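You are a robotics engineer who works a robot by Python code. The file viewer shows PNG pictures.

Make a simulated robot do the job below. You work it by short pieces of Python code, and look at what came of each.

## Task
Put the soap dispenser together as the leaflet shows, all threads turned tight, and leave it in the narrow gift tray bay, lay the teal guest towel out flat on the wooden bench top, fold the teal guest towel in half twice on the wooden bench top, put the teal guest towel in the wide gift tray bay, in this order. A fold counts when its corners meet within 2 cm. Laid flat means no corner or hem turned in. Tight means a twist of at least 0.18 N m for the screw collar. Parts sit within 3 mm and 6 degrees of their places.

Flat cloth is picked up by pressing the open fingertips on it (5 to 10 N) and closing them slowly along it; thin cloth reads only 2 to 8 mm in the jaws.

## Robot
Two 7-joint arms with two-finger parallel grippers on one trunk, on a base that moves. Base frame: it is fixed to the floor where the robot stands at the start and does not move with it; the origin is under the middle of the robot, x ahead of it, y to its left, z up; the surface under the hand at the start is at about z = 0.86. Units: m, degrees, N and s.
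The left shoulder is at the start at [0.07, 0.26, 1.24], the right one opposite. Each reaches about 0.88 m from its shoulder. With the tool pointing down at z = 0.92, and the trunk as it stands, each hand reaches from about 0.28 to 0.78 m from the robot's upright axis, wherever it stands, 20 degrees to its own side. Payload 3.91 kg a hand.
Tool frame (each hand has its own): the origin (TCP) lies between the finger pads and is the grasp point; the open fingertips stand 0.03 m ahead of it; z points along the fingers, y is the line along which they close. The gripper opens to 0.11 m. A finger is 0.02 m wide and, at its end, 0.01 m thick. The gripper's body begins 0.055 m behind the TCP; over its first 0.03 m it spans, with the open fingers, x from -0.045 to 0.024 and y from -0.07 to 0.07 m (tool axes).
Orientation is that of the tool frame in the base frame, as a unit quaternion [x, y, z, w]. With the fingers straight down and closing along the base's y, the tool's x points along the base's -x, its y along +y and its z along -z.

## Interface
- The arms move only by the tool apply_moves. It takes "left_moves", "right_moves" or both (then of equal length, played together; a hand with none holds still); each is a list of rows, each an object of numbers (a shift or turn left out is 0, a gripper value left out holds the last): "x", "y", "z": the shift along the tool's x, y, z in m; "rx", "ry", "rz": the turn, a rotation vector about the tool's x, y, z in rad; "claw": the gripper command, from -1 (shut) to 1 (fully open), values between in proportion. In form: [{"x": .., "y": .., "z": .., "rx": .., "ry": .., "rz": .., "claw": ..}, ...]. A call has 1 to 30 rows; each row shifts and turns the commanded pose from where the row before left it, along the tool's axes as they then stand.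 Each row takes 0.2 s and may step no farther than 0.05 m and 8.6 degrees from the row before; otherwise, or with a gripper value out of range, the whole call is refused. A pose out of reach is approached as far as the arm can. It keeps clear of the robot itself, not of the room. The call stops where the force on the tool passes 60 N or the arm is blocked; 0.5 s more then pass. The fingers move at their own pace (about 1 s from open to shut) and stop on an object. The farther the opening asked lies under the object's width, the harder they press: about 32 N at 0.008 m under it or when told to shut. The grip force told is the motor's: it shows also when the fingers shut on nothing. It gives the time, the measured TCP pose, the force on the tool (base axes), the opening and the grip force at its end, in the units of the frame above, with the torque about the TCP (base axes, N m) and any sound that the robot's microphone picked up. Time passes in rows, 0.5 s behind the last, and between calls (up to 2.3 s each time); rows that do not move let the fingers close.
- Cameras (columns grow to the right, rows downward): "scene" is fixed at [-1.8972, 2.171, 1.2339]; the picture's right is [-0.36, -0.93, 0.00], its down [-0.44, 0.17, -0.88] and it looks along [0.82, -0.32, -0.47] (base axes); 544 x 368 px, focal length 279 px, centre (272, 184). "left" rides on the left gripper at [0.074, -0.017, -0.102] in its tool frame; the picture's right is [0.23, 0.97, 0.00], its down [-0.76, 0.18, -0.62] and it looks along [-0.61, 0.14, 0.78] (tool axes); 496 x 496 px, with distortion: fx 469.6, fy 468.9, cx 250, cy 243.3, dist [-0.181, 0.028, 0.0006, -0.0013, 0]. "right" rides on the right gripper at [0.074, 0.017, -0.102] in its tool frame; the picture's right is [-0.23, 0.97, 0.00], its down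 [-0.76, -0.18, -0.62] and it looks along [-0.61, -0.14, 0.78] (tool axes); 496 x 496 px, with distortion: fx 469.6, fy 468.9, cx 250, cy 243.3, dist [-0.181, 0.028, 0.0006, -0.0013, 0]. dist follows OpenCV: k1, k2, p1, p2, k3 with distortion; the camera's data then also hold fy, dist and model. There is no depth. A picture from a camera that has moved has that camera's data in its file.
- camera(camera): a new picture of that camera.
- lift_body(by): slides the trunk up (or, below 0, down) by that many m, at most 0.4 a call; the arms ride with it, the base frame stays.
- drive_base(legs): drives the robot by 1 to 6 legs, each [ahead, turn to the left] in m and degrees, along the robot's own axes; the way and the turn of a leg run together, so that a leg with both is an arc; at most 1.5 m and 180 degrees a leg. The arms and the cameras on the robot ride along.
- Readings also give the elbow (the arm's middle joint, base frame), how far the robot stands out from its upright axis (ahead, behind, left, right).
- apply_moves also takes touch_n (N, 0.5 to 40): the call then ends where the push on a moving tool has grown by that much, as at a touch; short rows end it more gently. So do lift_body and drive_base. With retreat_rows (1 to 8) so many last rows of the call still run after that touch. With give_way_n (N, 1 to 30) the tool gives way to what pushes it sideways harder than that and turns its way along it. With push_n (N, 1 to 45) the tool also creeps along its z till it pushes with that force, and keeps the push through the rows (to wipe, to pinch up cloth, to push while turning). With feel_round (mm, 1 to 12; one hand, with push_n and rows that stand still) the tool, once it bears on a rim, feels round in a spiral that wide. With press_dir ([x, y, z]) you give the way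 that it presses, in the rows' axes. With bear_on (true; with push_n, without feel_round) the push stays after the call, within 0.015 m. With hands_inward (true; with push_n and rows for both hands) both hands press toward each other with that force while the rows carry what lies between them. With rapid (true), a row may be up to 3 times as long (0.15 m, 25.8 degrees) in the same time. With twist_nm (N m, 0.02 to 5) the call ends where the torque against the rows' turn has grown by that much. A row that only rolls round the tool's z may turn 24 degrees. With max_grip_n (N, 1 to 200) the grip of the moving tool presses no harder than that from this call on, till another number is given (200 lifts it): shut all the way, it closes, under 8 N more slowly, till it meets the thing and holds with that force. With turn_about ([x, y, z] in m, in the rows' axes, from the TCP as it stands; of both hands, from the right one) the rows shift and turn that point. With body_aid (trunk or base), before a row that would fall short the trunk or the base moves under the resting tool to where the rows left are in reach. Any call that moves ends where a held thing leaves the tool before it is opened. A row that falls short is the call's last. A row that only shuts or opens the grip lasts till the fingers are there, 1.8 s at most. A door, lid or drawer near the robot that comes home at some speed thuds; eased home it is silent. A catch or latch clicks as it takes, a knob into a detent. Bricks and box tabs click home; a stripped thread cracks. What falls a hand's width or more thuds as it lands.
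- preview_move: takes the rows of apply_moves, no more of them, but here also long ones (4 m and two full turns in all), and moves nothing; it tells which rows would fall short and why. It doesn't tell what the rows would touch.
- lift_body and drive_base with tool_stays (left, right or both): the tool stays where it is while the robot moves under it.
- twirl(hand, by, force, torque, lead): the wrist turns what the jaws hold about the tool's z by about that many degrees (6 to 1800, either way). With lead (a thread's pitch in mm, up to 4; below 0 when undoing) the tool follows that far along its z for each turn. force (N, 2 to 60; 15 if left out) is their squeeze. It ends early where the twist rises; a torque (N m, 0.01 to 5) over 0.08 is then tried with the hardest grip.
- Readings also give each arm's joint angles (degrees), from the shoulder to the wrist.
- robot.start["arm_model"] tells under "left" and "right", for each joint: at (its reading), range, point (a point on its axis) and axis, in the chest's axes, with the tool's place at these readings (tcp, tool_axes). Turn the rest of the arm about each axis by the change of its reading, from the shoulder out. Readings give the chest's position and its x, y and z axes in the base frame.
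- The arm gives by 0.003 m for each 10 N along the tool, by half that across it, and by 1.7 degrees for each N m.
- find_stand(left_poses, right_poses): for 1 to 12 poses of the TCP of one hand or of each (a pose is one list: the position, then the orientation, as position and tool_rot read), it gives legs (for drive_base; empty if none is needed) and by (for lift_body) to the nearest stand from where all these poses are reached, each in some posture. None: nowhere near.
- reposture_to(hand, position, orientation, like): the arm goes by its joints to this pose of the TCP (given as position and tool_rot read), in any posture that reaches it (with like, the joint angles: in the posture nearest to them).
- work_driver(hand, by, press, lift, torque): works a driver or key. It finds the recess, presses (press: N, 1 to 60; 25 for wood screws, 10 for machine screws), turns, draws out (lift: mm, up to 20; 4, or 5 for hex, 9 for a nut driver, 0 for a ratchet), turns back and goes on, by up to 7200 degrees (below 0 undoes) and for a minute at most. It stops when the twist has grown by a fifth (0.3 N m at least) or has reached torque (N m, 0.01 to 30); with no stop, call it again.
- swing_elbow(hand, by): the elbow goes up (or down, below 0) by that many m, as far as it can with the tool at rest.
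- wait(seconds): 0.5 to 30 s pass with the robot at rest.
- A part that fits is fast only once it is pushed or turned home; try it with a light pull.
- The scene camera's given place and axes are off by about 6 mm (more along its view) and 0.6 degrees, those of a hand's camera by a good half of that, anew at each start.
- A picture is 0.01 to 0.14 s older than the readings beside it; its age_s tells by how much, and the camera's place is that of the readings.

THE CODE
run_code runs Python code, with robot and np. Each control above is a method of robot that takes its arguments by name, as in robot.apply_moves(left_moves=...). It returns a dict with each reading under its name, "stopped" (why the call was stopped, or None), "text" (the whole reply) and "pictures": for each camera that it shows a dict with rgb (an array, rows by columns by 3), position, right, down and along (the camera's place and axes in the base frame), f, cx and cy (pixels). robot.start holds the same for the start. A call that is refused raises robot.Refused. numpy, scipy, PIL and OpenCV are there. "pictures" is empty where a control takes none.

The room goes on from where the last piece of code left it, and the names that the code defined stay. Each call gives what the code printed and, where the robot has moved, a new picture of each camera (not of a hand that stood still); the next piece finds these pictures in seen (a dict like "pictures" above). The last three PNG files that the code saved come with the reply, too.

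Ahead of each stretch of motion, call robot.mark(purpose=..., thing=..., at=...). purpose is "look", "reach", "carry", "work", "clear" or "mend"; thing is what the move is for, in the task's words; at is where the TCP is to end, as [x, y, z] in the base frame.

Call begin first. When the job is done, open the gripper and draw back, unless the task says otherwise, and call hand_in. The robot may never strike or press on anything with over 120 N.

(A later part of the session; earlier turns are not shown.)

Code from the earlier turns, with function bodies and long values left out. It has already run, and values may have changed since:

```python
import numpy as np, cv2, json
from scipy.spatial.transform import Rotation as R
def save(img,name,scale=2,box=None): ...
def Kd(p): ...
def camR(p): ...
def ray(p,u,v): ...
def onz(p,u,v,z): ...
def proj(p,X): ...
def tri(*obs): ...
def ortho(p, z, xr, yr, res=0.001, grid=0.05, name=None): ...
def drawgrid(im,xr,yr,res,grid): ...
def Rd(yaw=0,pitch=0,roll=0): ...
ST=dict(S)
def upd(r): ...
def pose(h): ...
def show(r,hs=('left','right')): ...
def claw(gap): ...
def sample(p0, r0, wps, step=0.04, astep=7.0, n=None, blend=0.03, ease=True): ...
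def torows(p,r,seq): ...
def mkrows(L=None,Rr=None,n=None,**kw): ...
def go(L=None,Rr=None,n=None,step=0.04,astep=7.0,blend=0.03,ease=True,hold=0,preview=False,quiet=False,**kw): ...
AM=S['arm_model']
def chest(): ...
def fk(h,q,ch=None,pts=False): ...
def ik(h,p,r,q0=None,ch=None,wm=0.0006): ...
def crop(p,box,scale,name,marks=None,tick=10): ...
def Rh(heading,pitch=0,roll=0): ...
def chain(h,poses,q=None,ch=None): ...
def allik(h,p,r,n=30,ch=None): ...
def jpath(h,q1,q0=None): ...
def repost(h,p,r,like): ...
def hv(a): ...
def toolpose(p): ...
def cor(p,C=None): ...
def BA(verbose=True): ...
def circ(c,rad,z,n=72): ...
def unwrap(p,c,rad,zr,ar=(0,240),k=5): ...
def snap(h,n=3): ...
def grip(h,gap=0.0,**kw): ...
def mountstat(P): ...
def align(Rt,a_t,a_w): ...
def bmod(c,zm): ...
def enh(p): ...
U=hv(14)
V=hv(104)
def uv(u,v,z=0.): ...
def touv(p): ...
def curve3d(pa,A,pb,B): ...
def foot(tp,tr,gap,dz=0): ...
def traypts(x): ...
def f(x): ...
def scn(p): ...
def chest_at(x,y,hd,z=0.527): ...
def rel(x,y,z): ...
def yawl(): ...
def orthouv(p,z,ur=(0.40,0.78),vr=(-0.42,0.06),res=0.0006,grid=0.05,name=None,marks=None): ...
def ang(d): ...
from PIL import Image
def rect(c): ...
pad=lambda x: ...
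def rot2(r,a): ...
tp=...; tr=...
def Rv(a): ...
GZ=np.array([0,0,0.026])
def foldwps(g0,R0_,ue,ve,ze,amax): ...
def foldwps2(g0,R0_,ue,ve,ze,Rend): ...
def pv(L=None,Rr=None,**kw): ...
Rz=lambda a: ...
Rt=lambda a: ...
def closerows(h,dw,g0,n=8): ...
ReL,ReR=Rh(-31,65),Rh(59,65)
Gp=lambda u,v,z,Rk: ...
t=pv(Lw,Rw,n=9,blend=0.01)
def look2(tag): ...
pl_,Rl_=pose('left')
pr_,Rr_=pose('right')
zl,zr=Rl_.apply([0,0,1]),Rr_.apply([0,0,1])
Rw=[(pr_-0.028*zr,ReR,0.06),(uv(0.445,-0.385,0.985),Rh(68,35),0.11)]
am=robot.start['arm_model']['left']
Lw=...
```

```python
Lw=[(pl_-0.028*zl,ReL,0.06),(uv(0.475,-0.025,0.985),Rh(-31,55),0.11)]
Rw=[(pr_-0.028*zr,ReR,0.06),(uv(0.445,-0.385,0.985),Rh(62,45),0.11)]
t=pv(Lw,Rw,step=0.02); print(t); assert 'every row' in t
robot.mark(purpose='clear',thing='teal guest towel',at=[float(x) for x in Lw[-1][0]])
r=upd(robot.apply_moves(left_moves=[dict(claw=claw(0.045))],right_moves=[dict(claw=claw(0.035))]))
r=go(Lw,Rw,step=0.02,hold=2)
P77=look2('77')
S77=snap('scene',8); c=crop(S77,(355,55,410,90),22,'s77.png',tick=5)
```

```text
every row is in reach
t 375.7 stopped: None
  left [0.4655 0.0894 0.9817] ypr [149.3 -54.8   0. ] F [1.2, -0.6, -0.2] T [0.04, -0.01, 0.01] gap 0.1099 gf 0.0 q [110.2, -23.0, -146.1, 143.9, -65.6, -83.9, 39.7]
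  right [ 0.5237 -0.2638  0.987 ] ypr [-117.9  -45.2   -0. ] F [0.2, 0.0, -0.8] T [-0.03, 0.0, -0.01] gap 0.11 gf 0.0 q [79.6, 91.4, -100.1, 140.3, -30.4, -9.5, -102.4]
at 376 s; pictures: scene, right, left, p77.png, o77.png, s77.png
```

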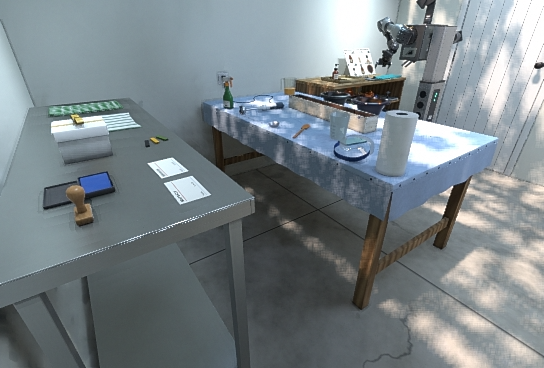

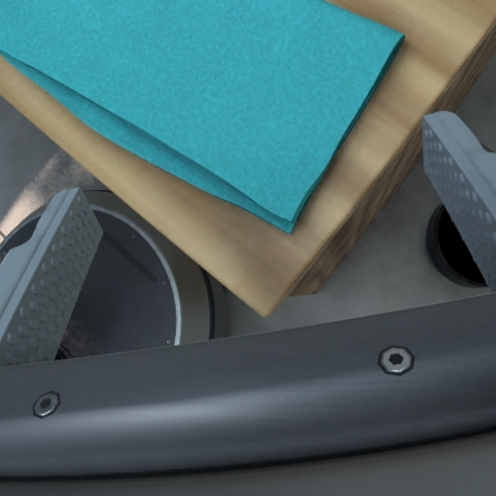

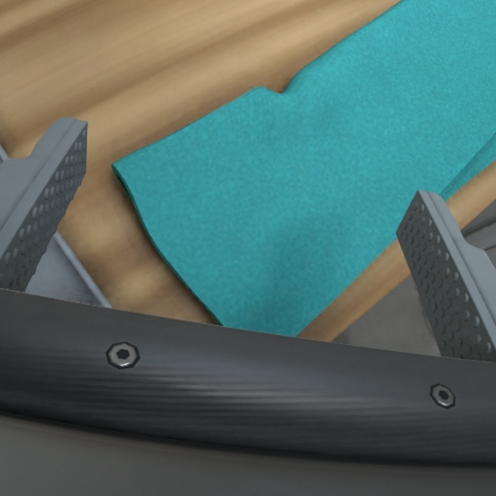

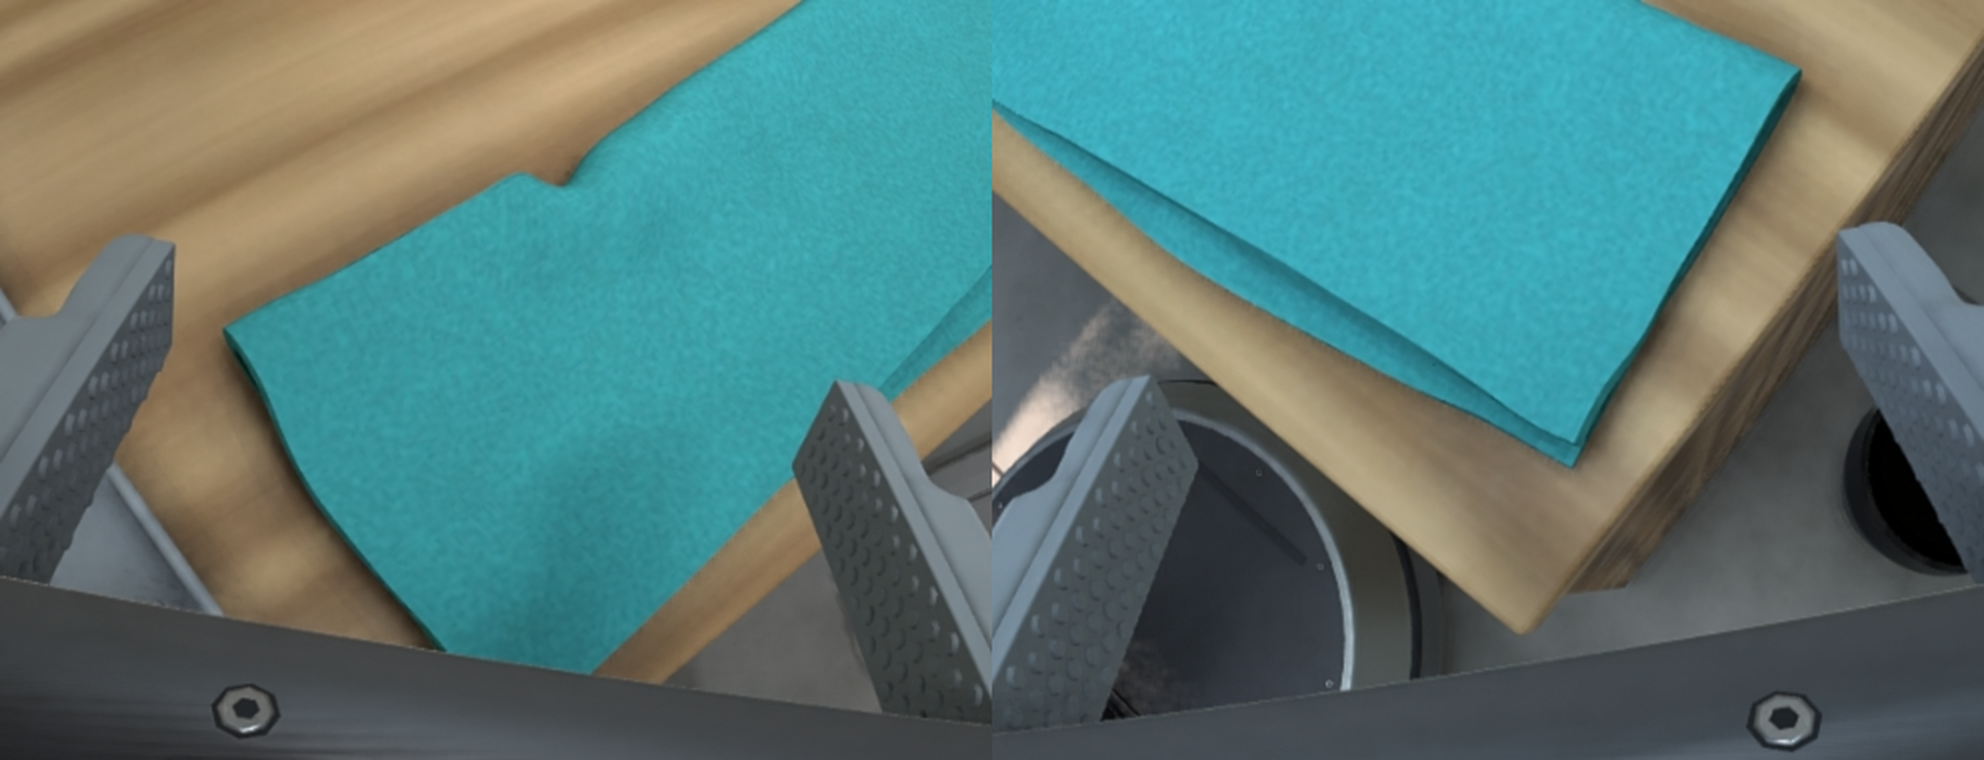

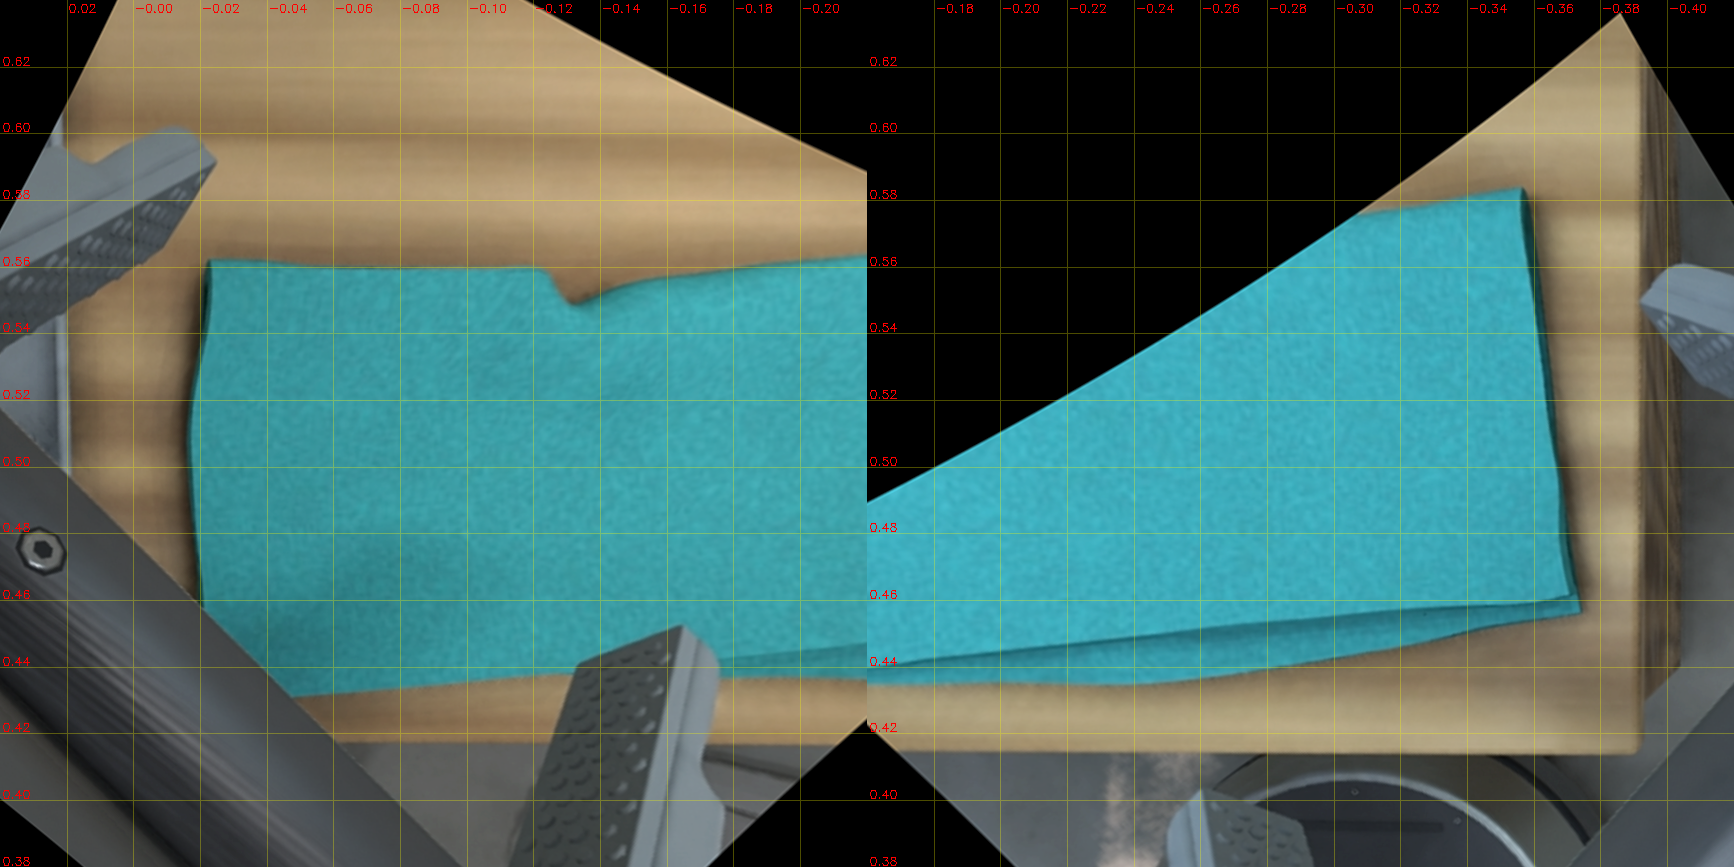

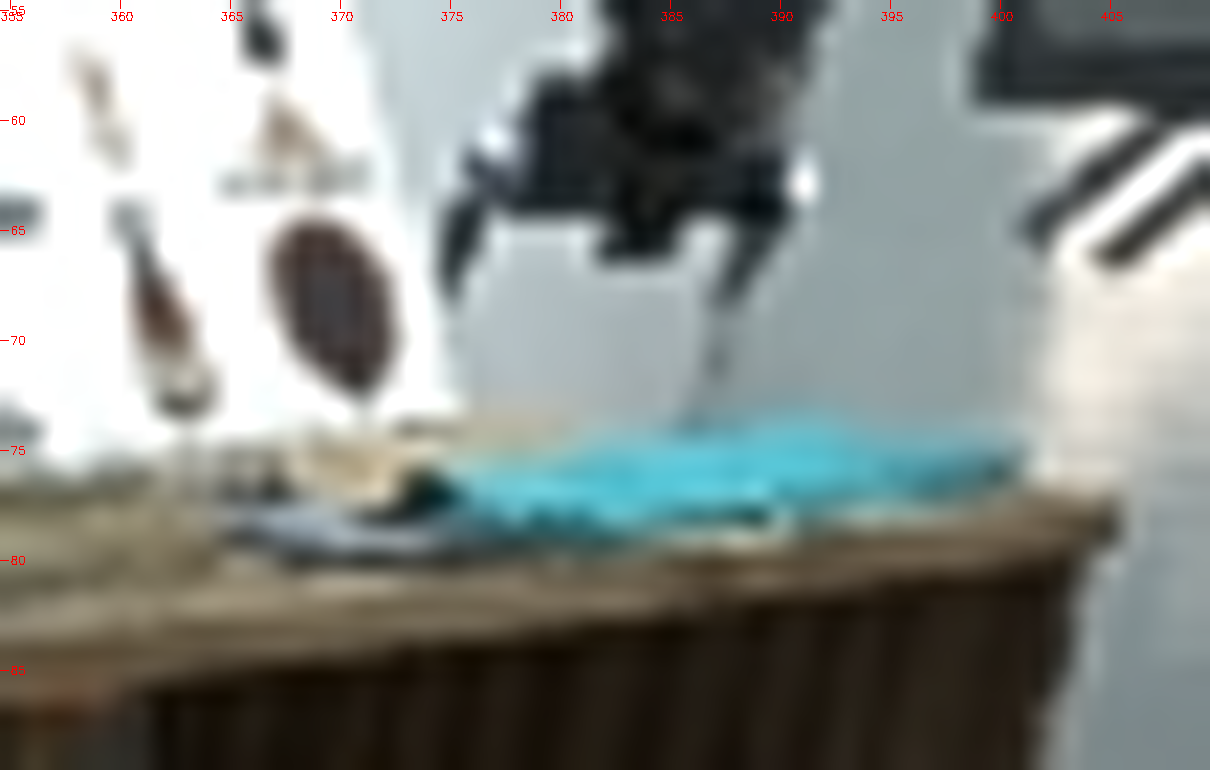

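```python
def Ru(a): return R.from_rotvec(U*np.radians(a))   # a>0: fingers point towards +v (wrist leans right)
print(Ru(45).apply([0,0,-1])@V)
def f2path(R0_,a0,a1,g0,g1,yaw1=0):
    W=[]
    for f,z,fa in ((0.0,g0[2],0),(0.1,0.905,0.1),(0.3,0.975,0.35),(0.52,1.01,0.62),(0.78,0.96,0.88),(1,g1[2],1)):
        Rk=Rz(yaw1*f)*Ru(a0+(a1-a0)*fa)*R0_
        G=uv(g0[0]+(g1[0]-g0[0])*f,g0[1]+(g1[1]-g0[1])*f,z)
        W.append((G-Rk.apply(GZ),Rk))
    return W
def pvl(h,W):
    rows=torows(*pose(h),[(w[0],w[1],None) for w in W]); return robot.preview_move(**{h+'_moves':rows})['text']
for hd in (19,-161):
  for a0 in (8,45):
    for a1 in (-25,-35,-45,-55):
        W=f2path(Rh(hd,0),a0,a1,(0.52,-0.36 if a0<20 else -0.395,0.866),(0.50,-0.04,0.89),-5)
        W=[(W[0][0]+[0,0,0.06],W[0][1])]+W
        print(hd,a0,a1,pvl('right',W)[:170])
```

```text
0.7071067811865475
19 8 -25 right hand would fall short: row 6, 7 (row 6: the arm would meet the other arm; short by 0.008 m and 1.0 degrees; no clear posture reaches the last pose from here; it doe
19 8 -35 right hand would fall short: row 6, 7 (row 6: the arm would meet the other arm; short by 0.038 m and 4.0 degrees; no clear posture reaches the last pose from here; it doe
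19 8 -45 right hand would fall short: row 6, 7 (row 6: the arm would meet the other arm; short by 0.063 m and 9.0 degrees; no clear posture reaches the last pose from here; with b
19 8 -55 right hand would fall short: row 6, 7 (row 6: the arm would meet the other arm; short by 0.083 m and 13.0 degrees; no clear posture reaches the last pose from here; with 
19 45 -25 right hand would fall short: row 7 (row 7: the arm would meet the other arm; short by 0.085 m and 7.0 degrees; no clear posture reaches the last pose from here; it does w
19 45 -35 right hand would fall short: row 6, 7 (row 6: the arm would meet the other arm; short by 0.009 m and 2.0 degrees; no clear posture reaches the last pose from here; it doe
19 45 -45 right hand would fall short: row 6, 7 (row 6: the arm would meet the other arm; short by 0.031 m and 7.0 degrees; no clear posture reaches the last pose from here; with b
19 45 -55 right hand would fall short: row 6, 7 (row 6: the arm would meet the other arm; short by 0.053 m and 12.0 degrees; no clear posture reaches the last pose from here; with 
-161 8 -25 right hand would fall short: row 1, 2, 3, 4, 5, 6, 7 (row 1: joint 2, 7 at its end (1 is at the shoulder); short by 0.025 m and 40.0 degrees; no clear posture reaches the
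-161 8 -35 right hand would fall short: row 1, 2, 3, 4, 5, 6, 7 (row 1: joint 2, 7 at its end (1 is at the shoulder); short by 0.025 m and 40.0 degrees; no clear posture reaches the
-161 8 -45 right hand would fall short: row 1, 2, 3, 4, 5, 6, 7 (row 1: joint 2, 7 at its end (1 is at the shoulder); short by 0.025 m and 40.0 degrees; no clear posture reaches the
-161 8 -55 right hand would fall short: row 1, 2, 3, 4, 5, 6, 7 (row 1: joint 2, 7 at its end (1 is at the shoulder); short by 0.025 m and 40.0 degrees; no clear posture reaches the
-161 45 -25 right hand would fall short: row 1, 2, 3, 4, 5, 6, 7 (row 1: joint 2, 7 at its end (1 is at the shoulder); short by 0.027 m and 40.0 degrees; no clear posture reaches the
-161 45 -35 right hand would fall short: row 1, 2, 3, 4, 5, 6, 7 (row 1: joint 2, 7 at its end (1 is at the shoulder); short by 0.027 m and 40.0 degrees; no clear posture reaches the
-161 45 -45 right hand would fall short: row 1, 2, 3, 4, 5, 6, 7 (row 1: joint 2, 7 at its end (1 is at the shoulder); short by 0.027 m and 40.0 degrees; no clear posture reaches the
-161 45 -55 right hand would fall short: row 1, 2, 3, 4, 5, 6, 7 (row 1: joint 2, 7 at its end (1 is at the shoulder); short by 0.027 m and 40.0 degrees; no clear posture reaches the
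at 376 s; pictures: scene
```

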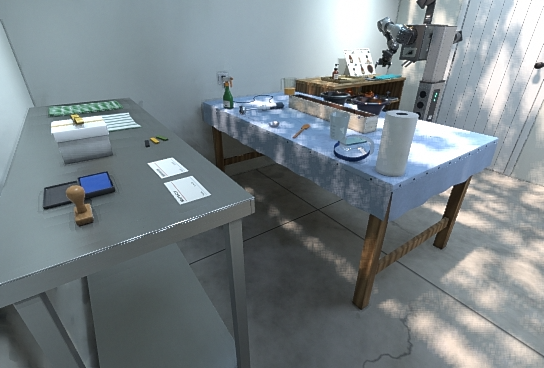

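```python
print(AM['right']['range'], ST['chest position'], ST['trunk travel left (down, up)'])
for a1 in (-25,-35,-45):
    W=f2path(Rh(19,0),45,a1,(0.52,-0.395,0.866),(0.50,-0.04,0.89),-5)
    print(a1); chain('right',[(str(i),w[0],w[1]) for i,w in enumerate(W)]);
```

```text
[[-66.0, 170.0], [-23.0, 147.0], [-147.0, 147.0], [2.0, 144.0], [-84.0, 84.0], [-115.0, 115.0], [-172.0, 172.0]] [0.087, -0.0239, 1.2431] [-0.753, 0.187]
-25
right 0 [ 66.  68. -89.  95. -50.  30. -67.] 0.0 0.0 elbow [ 0.44 -0.56  1.17] j5 [ 0.62 -0.44  1.09] j6 [ 0.63 -0.41  1.02]
right 1 [ 75.  67. -90. 108. -54.  20. -54.] 0.0 0.0 elbow [ 0.45 -0.55  1.2 ] j5 [ 0.61 -0.38  1.15] j6 [ 0.62 -0.35  1.08]
right 2 [ 102.   52. -106.  124.  -61.    9.  -22.] 0.0 0.0 elbow [ 0.52 -0.48  1.29] j5 [ 0.58 -0.25  1.25] j6 [ 0.58 -0.23  1.18]
right 3 [ 117.   23. -116.  124.  -62.   12.    5.] 0.0 0.0 elbow [ 0.56 -0.31  1.39] j5 [ 0.53 -0.09  1.3 ] j6 [ 0.55 -0.09  1.23]
right 4 [ 114.   -8. -122.  107.  -66.   20.   16.] 0.0 0.0 elbow [ 0.53 -0.11  1.38] j5 [0.48 0.07 1.24] j6 [0.51 0.07 1.17]
right 5 [  96.  -23. -118.   80.  -84.   17.    8.] 0.0033 1.6 elbow [ 0.5  -0.02  1.26] j5 [0.46 0.19 1.16] j6 [0.48 0.16 1.09]
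-35
right 0 [ 66.  68. -89.  95. -50.  30. -67.] 0.0 0.0 elbow [ 0.44 -0.56  1.17] j5 [ 0.62 -0.44  1.09] j6 [ 0.63 -0.41  1.02]
right 1 [ 75.  67. -90. 108. -55.  19. -53.] 0.0 0.0 elbow [ 0.45 -0.55  1.2 ] j5 [ 0.61 -0.38  1.15] j6 [ 0.62 -0.35  1.08]
right 2 [ 104.   49. -108.  124.  -62.    8.  -19.] 0.0 0.0 elbow [ 0.53 -0.46  1.3 ] j5 [ 0.58 -0.24  1.26] j6 [ 0.58 -0.21  1.18]
right 3 [ 119.   17. -119.  122.  -63.   15.    7.] 0.0 0.0 elbow [ 0.55 -0.27  1.41] j5 [ 0.52 -0.07  1.3 ] j6 [ 0.54 -0.06  1.23]
right 4 [ 114.  -16. -126.  101.  -69.   26.   14.] 0.0 0.0 elbow [ 0.51 -0.06  1.37] j5 [0.47 0.11 1.22] j6 [0.5  0.1  1.15]
right 5 [  96.  -23. -120.   81.  -84.   19.    8.] 0.0196 9.5 elbow [ 0.5  -0.02  1.26] j5 [0.46 0.18 1.15] j6 [0.48 0.16 1.08]
-45
right 0 [ 66.  68. -89.  95. -50.  30. -67.] 0.0 0.0 elbow [ 0.44 -0.56  1.17] j5 [ 0.62 -0.44  1.09] j6 [ 0.63 -0.41  1.02]
right 1 [ 76.  67. -91. 108. -55.  18. -53.] 0.0 0.0 elbow [ 0.46 -0.55  1.2 ] j5 [ 0.61 -0.38  1.15] j6 [ 0.62 -0.35  1.08]
right 2 [ 107.   46. -111.  125.  -63.    7.  -16.] 0.0 0.0 elbow [ 0.54 -0.45  1.32] j5 [ 0.57 -0.22  1.26] j6 [ 0.58 -0.2   1.19]
right 3 [ 121.   11. -122.  120.  -64.   17.    9.] 0.0 0.0 elbow [ 0.55 -0.23  1.42] j5 [ 0.52 -0.04  1.3 ] j6 [ 0.54 -0.04  1.22]
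right 4 [ 112.  -23. -128.   93.  -77.   31.    9.] 0.0 0.0 elbow [ 0.49 -0.02  1.35] j5 [0.45 0.15 1.2 ] j6 [0.5  0.13 1.14]
right 5 [  97.  -23. -122.   81.  -84.   20.    8.] 0.0356 17.4 elbow [ 0.5  -0.02  1.27] j5 [0.46 0.18 1.15] j6 [0.49 0.15 1.08]
at 376 s; pictures: none, as the robot has not moved
```

```python
Rp=Rh(-31,55); TE=np.array([-0.010,0,0.029])
cp=lambda u,v,z:uv(u,v,z)-Rp.apply(TE)
Lw=[(cp(0.497,-0.052,0.905),Rp,0.018),(cp(0.497,-0.052,0.881),Rp,0.018)]
t=pv(Lw+[(cp(0.497,-0.052,0.866),Rp),(cp(0.510,-0.052,0.866),Rp)],None,step=0.025); print(t); assert 'every row' in t
robot.mark(purpose='reach',thing='teal guest towel',at=[float(x) for x in cp(0.497,-0.052,0.869)])
r=go(Lw,None,step=0.025)
r=go([(cp(0.497,-0.052,0.864),Rp)],None,n=4,ease=False,touch_n=1.8)
tp,tr=pose('left'); print(touv(tp+tr.apply(TE)))
P78=snap('left',4)
orthouv(cor(P78),0.868,ur=(0.42,0.64),vr=(-0.22,0.04),res=0.0003,grid=0.02,name='o78.png');
```

```text
left hand would fall short: row 3, 5, 6 (row 3: joint 2, 3, 5 at its end (1 is at the shoulder); short by 0.02 m and 0.0 degrees; another posture of the arm reaches the last pose; with body_aid the robot looks for a place from which the rows are in reach)
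Traceback (most recent call last):
  File "code148", line 4, in <module>
    t=pv(Lw+[(cp(0.497,-0.052,0.866),Rp),(cp(0.510,-0.052,0.866),Rp)],None,step=0.025); print(t); assert 'every row' in t
                                                                                                         ^^^^^^^^^^^^^^^^
AssertionError
at 376 s; pictures: scene
```

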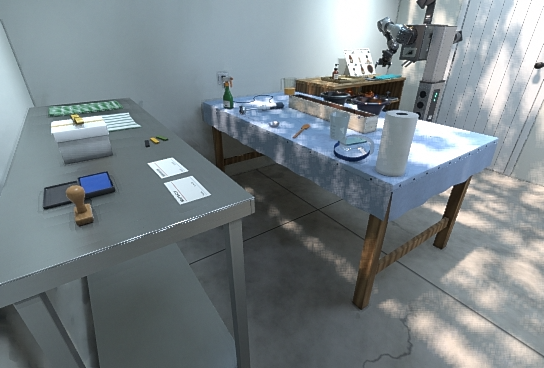

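```python
c0,C0=chest(); bx=np.array([ST['robot x, y, heading'][0],ST['robot x, y, heading'][1],0]); hd0=ST['robot x, y, heading'][2]
def stand(back,turn=0,dz=0):
    b=bx-back*np.r_[hv(hd0)[:2],0]; Rt_=Rz(turn).as_matrix()
    return b+Rt_@(c0-bx)+[0,0,dz],Rt_@C0
def Rf(h,p,s): return Rh(h,p)*R.from_rotvec([0,0,np.radians(s*90)])   # jaws close in the vertical plane
def ch2(h,poses,q,ch):
    for nm,p,r_ in poses:
        q,e,a=ik(h,np.array(p,float),r_,q,ch); print('   ',h,nm,q,e,a)
    return q
for back,turn in ((0.12,0),(0.16,0)):
    ch=stand(back,turn); print('stand',back,turn)
    q=ch2('left',[('press35',uv(0.49,-0.045,0.89),Rh(-25,35)),('park',uv(0.40,0.18,1.0),Rh(-25,40))],ST['left_joint angles'],ch)
    for s in (1,-1):
        ch2('left',[('grip%d'%s,uv(0.39,-0.10,0.885),Rf(0,45,s)),('up',uv(0.42,-0.05,1.05),Rf(0,35,s)),('bay',uv(0.55,0.32,0.905),Rf(-5,40,s))],q,ch)
    W=f2path(Rh(19,0),45,-30,(0.52,-0.395,0.866),(0.50,-0.08,0.89),-5)
    ch2('right',[(str(i),w[0],w[1]) for i,w in enumerate(W)],ST['right_joint angles'],ch)
```

```text
stand 0.12 0
    left press35 [  90.   12. -119.  105.  -38.  -35.  -45.] 0.0 0.0
    left park [ 89.  60. -99. 143. -51. -33. -58.] 0.0 0.0
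    left grip1 [  90.  -23. -127.  110.  -84.  -50.  -47.] 0.0004 0.2
    left up [ 121.   -6. -116.  125.  -65.  -22.  -63.] 0.0 0.0
    left bay [  81.   62. -106.  105.  -28.  -23. -169.] 0.0 0.0
    left grip-1 [ 40.   8. -81. 115. -13. -97.  -6.] 0.0 0.0
    left up [  31.   -4.  -45.  128.    0. -115.  -57.] 0.0173 7.5
    left bay [  38.  -19.   59.  105.  -22.  -99. -142.] 0.0 0.0
    right 0 [  78.   49. -103.   64.  -52.   45.  -73.] 0.0 0.0
    right 1 [  85.   51. -101.   78.  -55.   32.  -62.] 0.0 0.0
    right 2 [ 103.   41. -111.   94.  -61.   20.  -38.] 0.0 0.0
    right 3 [ 115.   17. -123.   95.  -65.   21.  -18.] 0.0 0.0
    right 4 [ 110.  -11. -133.   78.  -71.   28.  -11.] 0.0 0.0
    right 5 [  94.  -23. -129.   55.  -84.   20.  -18.] 0.0112 5.0
stand 0.16 0
    left press35 [  91.   11. -121.   98.  -34.  -28.  -49.] 0.0 0.0
    left park [ 87.  59. -95. 135. -51. -28. -63.] 0.0 0.0
    left grip1 [  89.  -16. -123.  105.  -76.  -52.  -64.] 0.0 0.0
    left up [ 117.   -2. -115.  118.  -64.  -21.  -74.] 0.0 0.0
    left bay [  85.   57. -111.   97.  -26.  -18. -167.] 0.0 0.0
    left grip-1 [ 40.   8. -77. 110.  -9. -92. -14.] 0.0 0.0
    left up [  33.   -7.  -40.  121.    0. -115.  -61.] 0.0105 4.4
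    left bay [  42.  -14.   61.   95.  -45.  -95. -120.] 0.0 0.0
    right 0 [  81.   40. -111.   49.  -50.   55.  -75.] 0.0 0.0
    right 1 [  87.   43. -106.   65.  -55.   39.  -65.] 0.0 0.0
    right 2 [ 103.   35. -113.   83.  -61.   24.  -43.] 0.0 0.0
    right 3 [ 113.   14. -125.   83.  -65.   25.  -26.] 0.0 0.0
    right 4 [ 107.  -15. -137.   63.  -73.   33.  -21.] 0.0 0.0
    right 5 [  92.  -23. -129.   45.  -84.   18.  -26.] 0.0182 7.7
at 376 s; pictures: none, as the robot has not moved
```

```python
robot.mark(purpose='reach',thing='teal guest towel',at=[float(x) for x in pose('left')[0]-0.12*np.r_[hv(hd0)[:2],0]])
r=upd(robot.drive_base(legs=[[-0.12,0]])); show(r); print(r['robot x, y, heading'])
P78={h:snap(h,5) for h in ('left','right')}
a=orthouv(cor(P78['left']),0.868,ur=(0.39,0.60),vr=(-0.20,0.04),res=0.00025,grid=0.02); b=orthouv(cor(P78['right']),0.868,ur=(0.39,0.60),vr=(-0.42,-0.18),res=0.00025,grid=0.02)
Image.fromarray(np.hstack([a,b])).save('o78.png')
```

```text
t 377.4 stopped: None
  left [0.3424 0.0634 0.9833] ypr [ 1.492e+02 -5.510e+01 -1.000e-01] F [0.3, -0.2, 0.1] T [0.03, 0.0, 0.04] gap 0.1099 gf 0.2 q [110.2, -23.0, -146.1, 143.9, -65.6, -83.9, 39.6]
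  right [ 0.402  -0.2921  0.9875] ypr [-118.   -45.3    0.2] F [-0.1, -0.5, -0.4] T [-0.02, 0.0, -0.01] gap 0.11 gf 0.1 q [79.6, 91.4, -100.1, 140.3, -30.3, -9.5, -102.5]
[-0.0335, -0.0503, 13.3]
at 377 s; pictures: scene, right, left, o78.png
```

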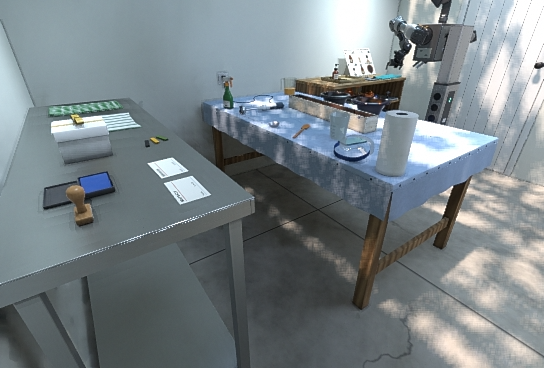

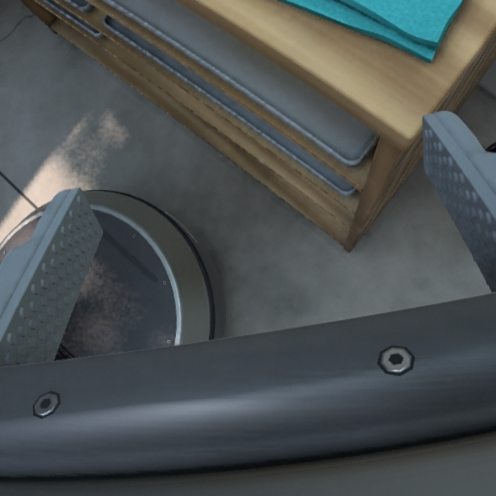

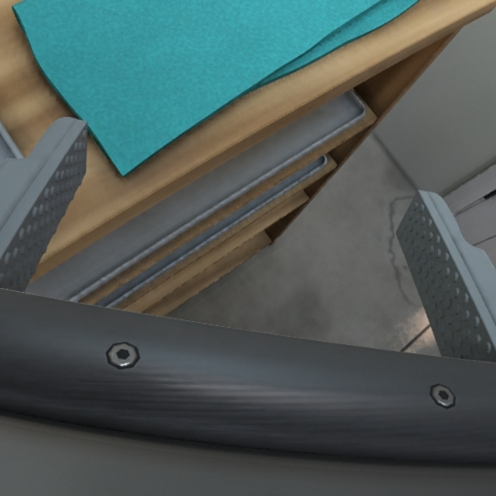

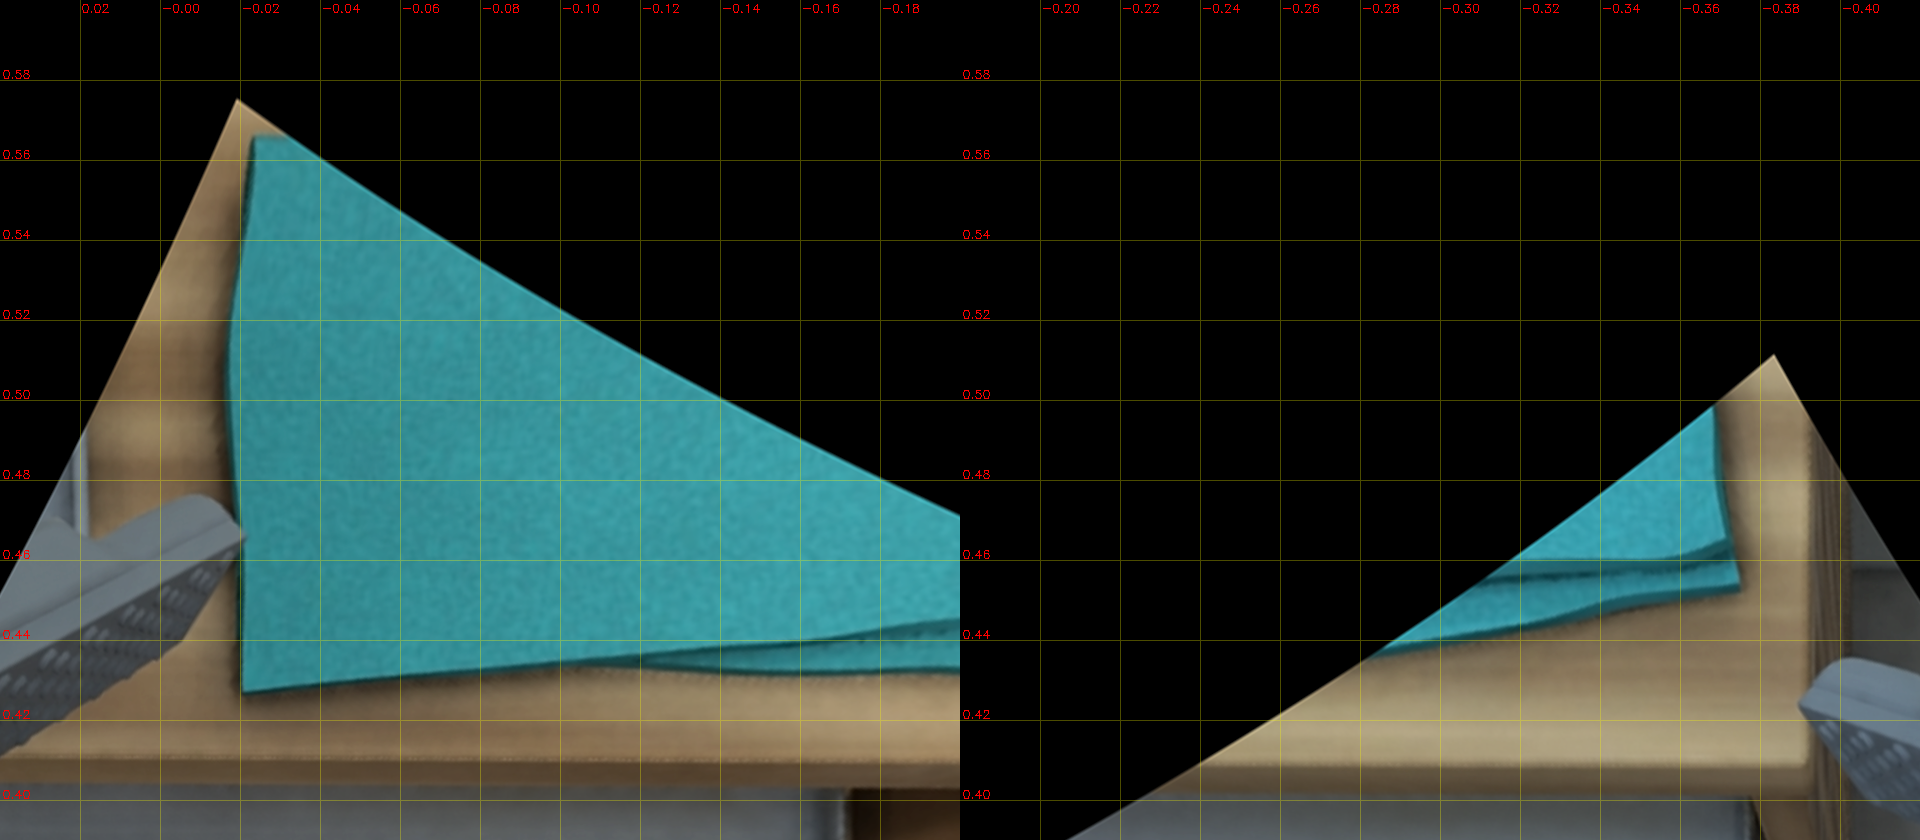

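```python
Rp=Rh(-22,35)
Lw=[(cp(0.49,-0.048,0.925),Rp,0.018),(cp(0.495,-0.048,0.881),Rp,0.018)]
RH=Ru(25)*Rh(20,0)
Rw=[(uv(0.515,-0.39,0.97),RH,0.08)]
t=pv(Lw,Rw,step=0.03); print(t); assert 'every row' in t
robot.mark(purpose='reach',thing='teal guest towel',at=[float(x) for x in cp(0.495,-0.048,0.869)])
r=go(Lw,Rw,step=0.03)
r=go([(cp(0.495,-0.048,0.864),Rp)],None,n=4,ease=False,touch_n=1.8)
tp,tr=pose('left'); print(touv(tp+tr.apply(TE)))
P79={h:snap(h,4) for h in ('left','right')}
a=orthouv(cor(P79['left']),0.868,ur=(0.40,0.61),vr=(-0.20,0.04),res=0.00025,grid=0.02); b=orthouv(cor(P79['right']),0.868,ur=(0.40,0.61),vr=(-0.42,-0.18),res=0.00025,grid=0.02)
Image.fromarray(np.hstack([a,b])).save('o79.png')
```

```text
left hand would fall short: row 2, 3, 4, 5, 6, 7, 8, 9 (row 2: joint 2, 3, 4, 5 at its end (1 is at the shoulder); short by 0.023 m and 4.0 degrees; another posture of the arm reaches the last pose; with body_aid the robot looks for a place from which the rows are in reach)
Traceback (most recent call last):
  File "code151", line 5, in <module>
    t=pv(Lw,Rw,step=0.03); print(t); assert 'every row' in t
                                            ^^^^^^^^^^^^^^^^
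AssertionError
at 377 s; pictures: scene
```

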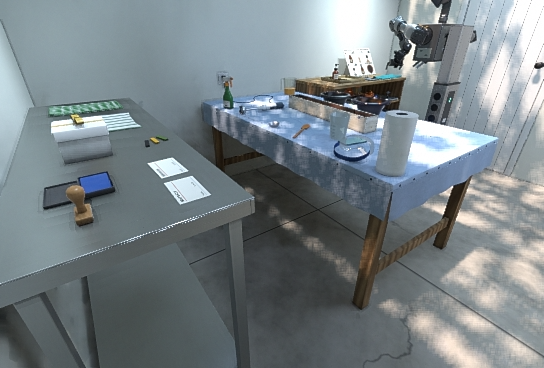

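```python
for name,Lw in (('fwd',[(uv(0.44,-0.03,0.96),Rh(-31,55)),(cp(0.49,-0.048,0.925),Rp,0.018),(cp(0.495,-0.048,0.881),Rp,0.018)]),
                ('left',[(uv(0.42,0.02,0.96),Rh(-28,55)),(cp(0.49,-0.048,0.925),Rp,0.018),(cp(0.495,-0.048,0.881),Rp,0.018)]),
                ('low',[(uv(0.44,-0.02,0.92),Rh(-31,60)),(cp(0.49,-0.048,0.905),Rp,0.018),(cp(0.495,-0.048,0.881),Rp,0.018)])):
    print(name,pv(Lw,None,step=0.03)[:160])
q0=np.array(ST['left_joint angles']); hp=cp(0.485,-0.045,0.945)
q1,e,a=ik('left',hp,Rp,[90,12,-119,105,-38,-35,-45]); print(q1,e,a)
for s in np.linspace(0,1,9):
    P_,R_=fk('left',q0+(q1-q0)*s); print(np.round(touv(P_),3),np.round(R_.apply([0,0,1]),2))
```

```text
fwd left hand would fall short: row 2, 3, 4, 5, 6, 7, 8, 9 (row 2: joint 2, 3, 4, 5 at its end (1 is at the shoulder); short by 0.031 m and 0.0 degrees; another pos
left left hand would fall short: row 2, 3, 4, 5, 6, 7, 8, 9 (row 2: joint 3, 4, 5 at its end (1 is at the shoulder); short by 0.02 m and 0.0 degrees; another posture
low left hand would fall short: row 2, 3, 4, 5, 6, 7, 8, 9, 10 (row 2: joint 2, 3, 5 at its end (1 is at the shoulder); short by 0.02 m and 1.0 degrees; another pos
[  95.   14. -106.  113.  -57.  -32.  -32.] 0.0 0.0
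[ 0.346 -0.024  0.982] [ 0.71 -0.42 -0.57]
[ 0.361 -0.031  0.973] [ 0.73 -0.36 -0.58]
[ 0.376 -0.037  0.966] [ 0.74 -0.29 -0.61]
[ 0.391 -0.043  0.961] [ 0.73 -0.24 -0.64]
[ 0.406 -0.046  0.958] [ 0.71 -0.2  -0.68]
[ 0.423 -0.049  0.958] [ 0.67 -0.17 -0.72]
[ 0.44  -0.048  0.96 ] [ 0.63 -0.16 -0.76]
[ 0.459 -0.046  0.966] [ 0.58 -0.18 -0.8 ]
[ 0.479 -0.039  0.974] [ 0.53 -0.21 -0.82]
at 377 s; pictures: scene
```

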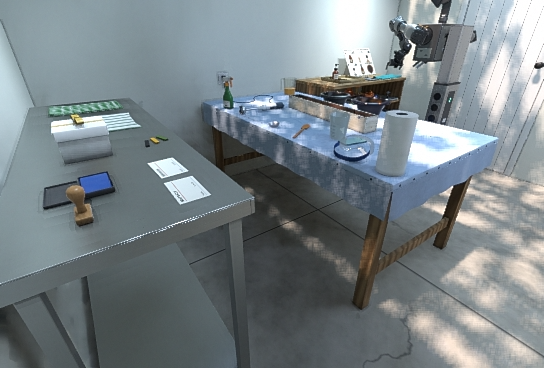

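```python
robot.mark(purpose='reach',thing='teal guest towel',at=[float(x) for x in cp(0.495,-0.048,0.869)])
r=repost('left',hp,Rp,q1)
Lw=[(cp(0.495,-0.048,0.881),Rp,0.018)]
t=pv(Lw,Rw,step=0.03); print(t); assert 'every row' in t
r=go(Lw,Rw,step=0.03)
r=go([(cp(0.495,-0.048,0.864),Rp)],None,n=4,ease=False,touch_n=1.8)
tp,tr=pose('left'); print(touv(tp+tr.apply(TE)))
P79={h:snap(h,4) for h in ('left','right')}
a=orthouv(cor(P79['left']),0.868,ur=(0.40,0.61),vr=(-0.20,0.04),res=0.00025,grid=0.02); b=orthouv(cor(P79['right']),0.868,ur=(0.40,0.61),vr=(-0.42,-0.18),res=0.00025,grid=0.02)
Image.fromarray(np.hstack([a,b])).save('o79.png')
```

```text
t 379.4 stopped: None
  left [0.4755 0.0767 0.9749] ypr [157.7 -35.1  -0. ] F [0.0, 1.3, -0.6] T [-0.01, 0.04, 0.02] gap 0.1099 gf 0.1 q [94.6, 13.9, -104.8, 113.4, -58.0, -32.2, -31.8]
  elbow [0.3261, 0.362, 1.26] chest [-0.0334, -0.0515, 1.2392]
every row is in reach
t 382.5 stopped: None
  left [0.482  0.0769 0.9087] ypr [158.  -35.1  -0.3] F [0.1, 0.7, 0.0] T [-0.02, 0.02, 0.0] gap 0.0185 gf 0.1 q [86.2, 13.9, -108.0, 107.0, -50.2, -37.3, -42.0]
  right [ 0.5956 -0.2539  0.9688] ypr [-160.1   -2.4  -24.7] F [-0.2, 0.3, -0.1] T [0.0, -0.02, 0.0] gap 0.0803 gf 0.1 q [91.1, 49.1, -97.7, 82.0, -69.7, 22.5, -61.5]
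t 384.1 stopped: stopped in row 4 (left hand): the force on the tool changed by as much as was asked; the commanded pose now lies on the row's line, as far along as the tool got
  left [0.4839 0.0762 0.8982] ypr [158.4 -35.1   0.4] F [0.0, -0.6, 1.3] T [0.01, -0.03, -0.01] gap 0.0185 gf 0.1 q [84.7, 14.0, -108.2, 105.6, -48.2, -37.6, -44.1]
[ 0.4947 -0.0482  0.8687]
at 384 s; pictures: scene, right, left, o79.png
```

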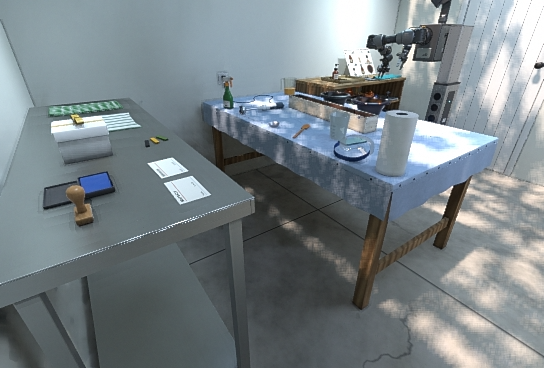

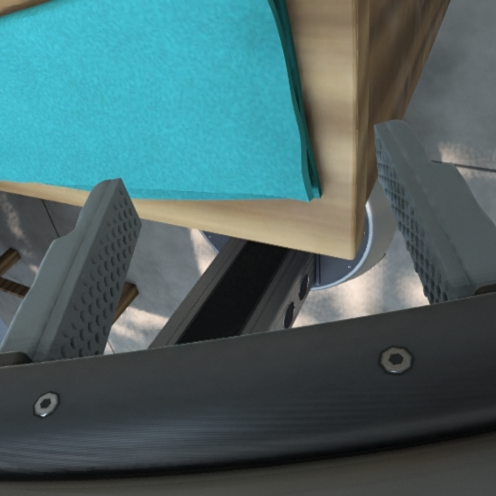

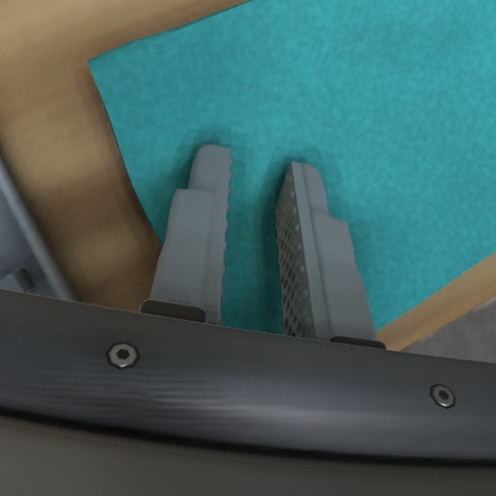

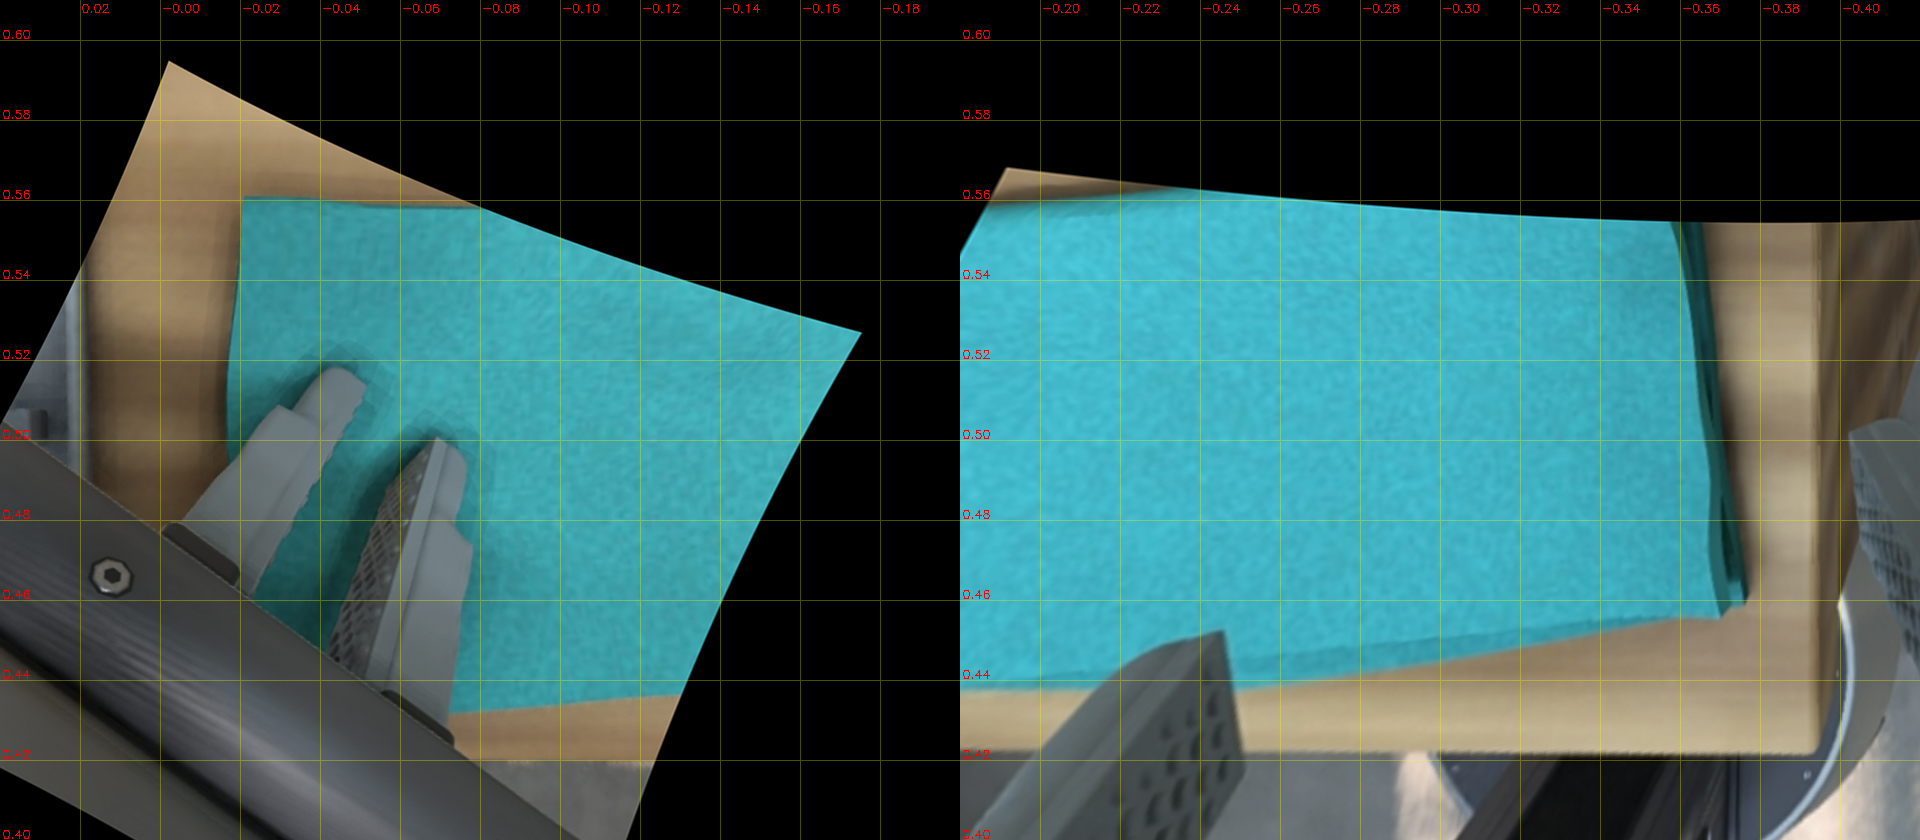

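```python
tp,tr=pose('left')
robot.mark(purpose='work',thing='teal guest towel',at=[float(x) for x in tp+U*0.013])
pd=[float(x) for x in tr.inv().apply([0,0,-1])]
r=go([(tp+U*0.013,None)],None,n=5,push_n=1.8,press_dir=pd)
P80=snap('left',4)
tp,tr=pose('left'); print(touv(tp+tr.apply(TE)))
Lw=[(tp+[0,0,0.03],None,0.04),(uv(0.425,0.0,0.975),Rh(-22,42),0.09)]
t=pv(Lw,None,step=0.03); print(t); assert 'every row' in t
robot.mark(purpose='clear',thing='teal guest towel',at=[float(x) for x in Lw[-1][0]])
r=go(Lw,None,step=0.03)
P81=snap('left',5)
a=orthouv(cor(P80),0.868,ur=(0.40,0.61),vr=(-0.20,0.04),res=0.00025,grid=0.02); b=orthouv(cor(P81),0.868,ur=(0.40,0.61),vr=(-0.20,0.04),res=0.00025,grid=0.02)
Image.fromarray(np.hstack([a,b])).save('o81.png')
```

```text
t 385.4 stopped: None
  left [0.4956 0.0785 0.8982] ypr [158.3 -35.1   0.5] F [-0.8, -0.1, 1.8] T [-0.01, 0.01, -0.01] gap 0.0185 gf 0.1 q [84.6, 14.0, -108.0, 103.0, -47.0, -35.8, -46.5]
[ 0.5066 -0.0489  0.8687]
every row is in reach
t 387.1 stopped: None
  left [0.4156 0.1034 0.9754] ypr [ 1.582e+02 -4.210e+01  1.000e-01] F [-0.7, -0.9, -0.3] T [-0.03, -0.01, -0.01] gap 0.0899 gf 0.2 q [92.6, 19.9, -106.6, 129.8, -59.9, -47.7, -24.5]
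at 387 s; pictures: scene, left, o81.png
```

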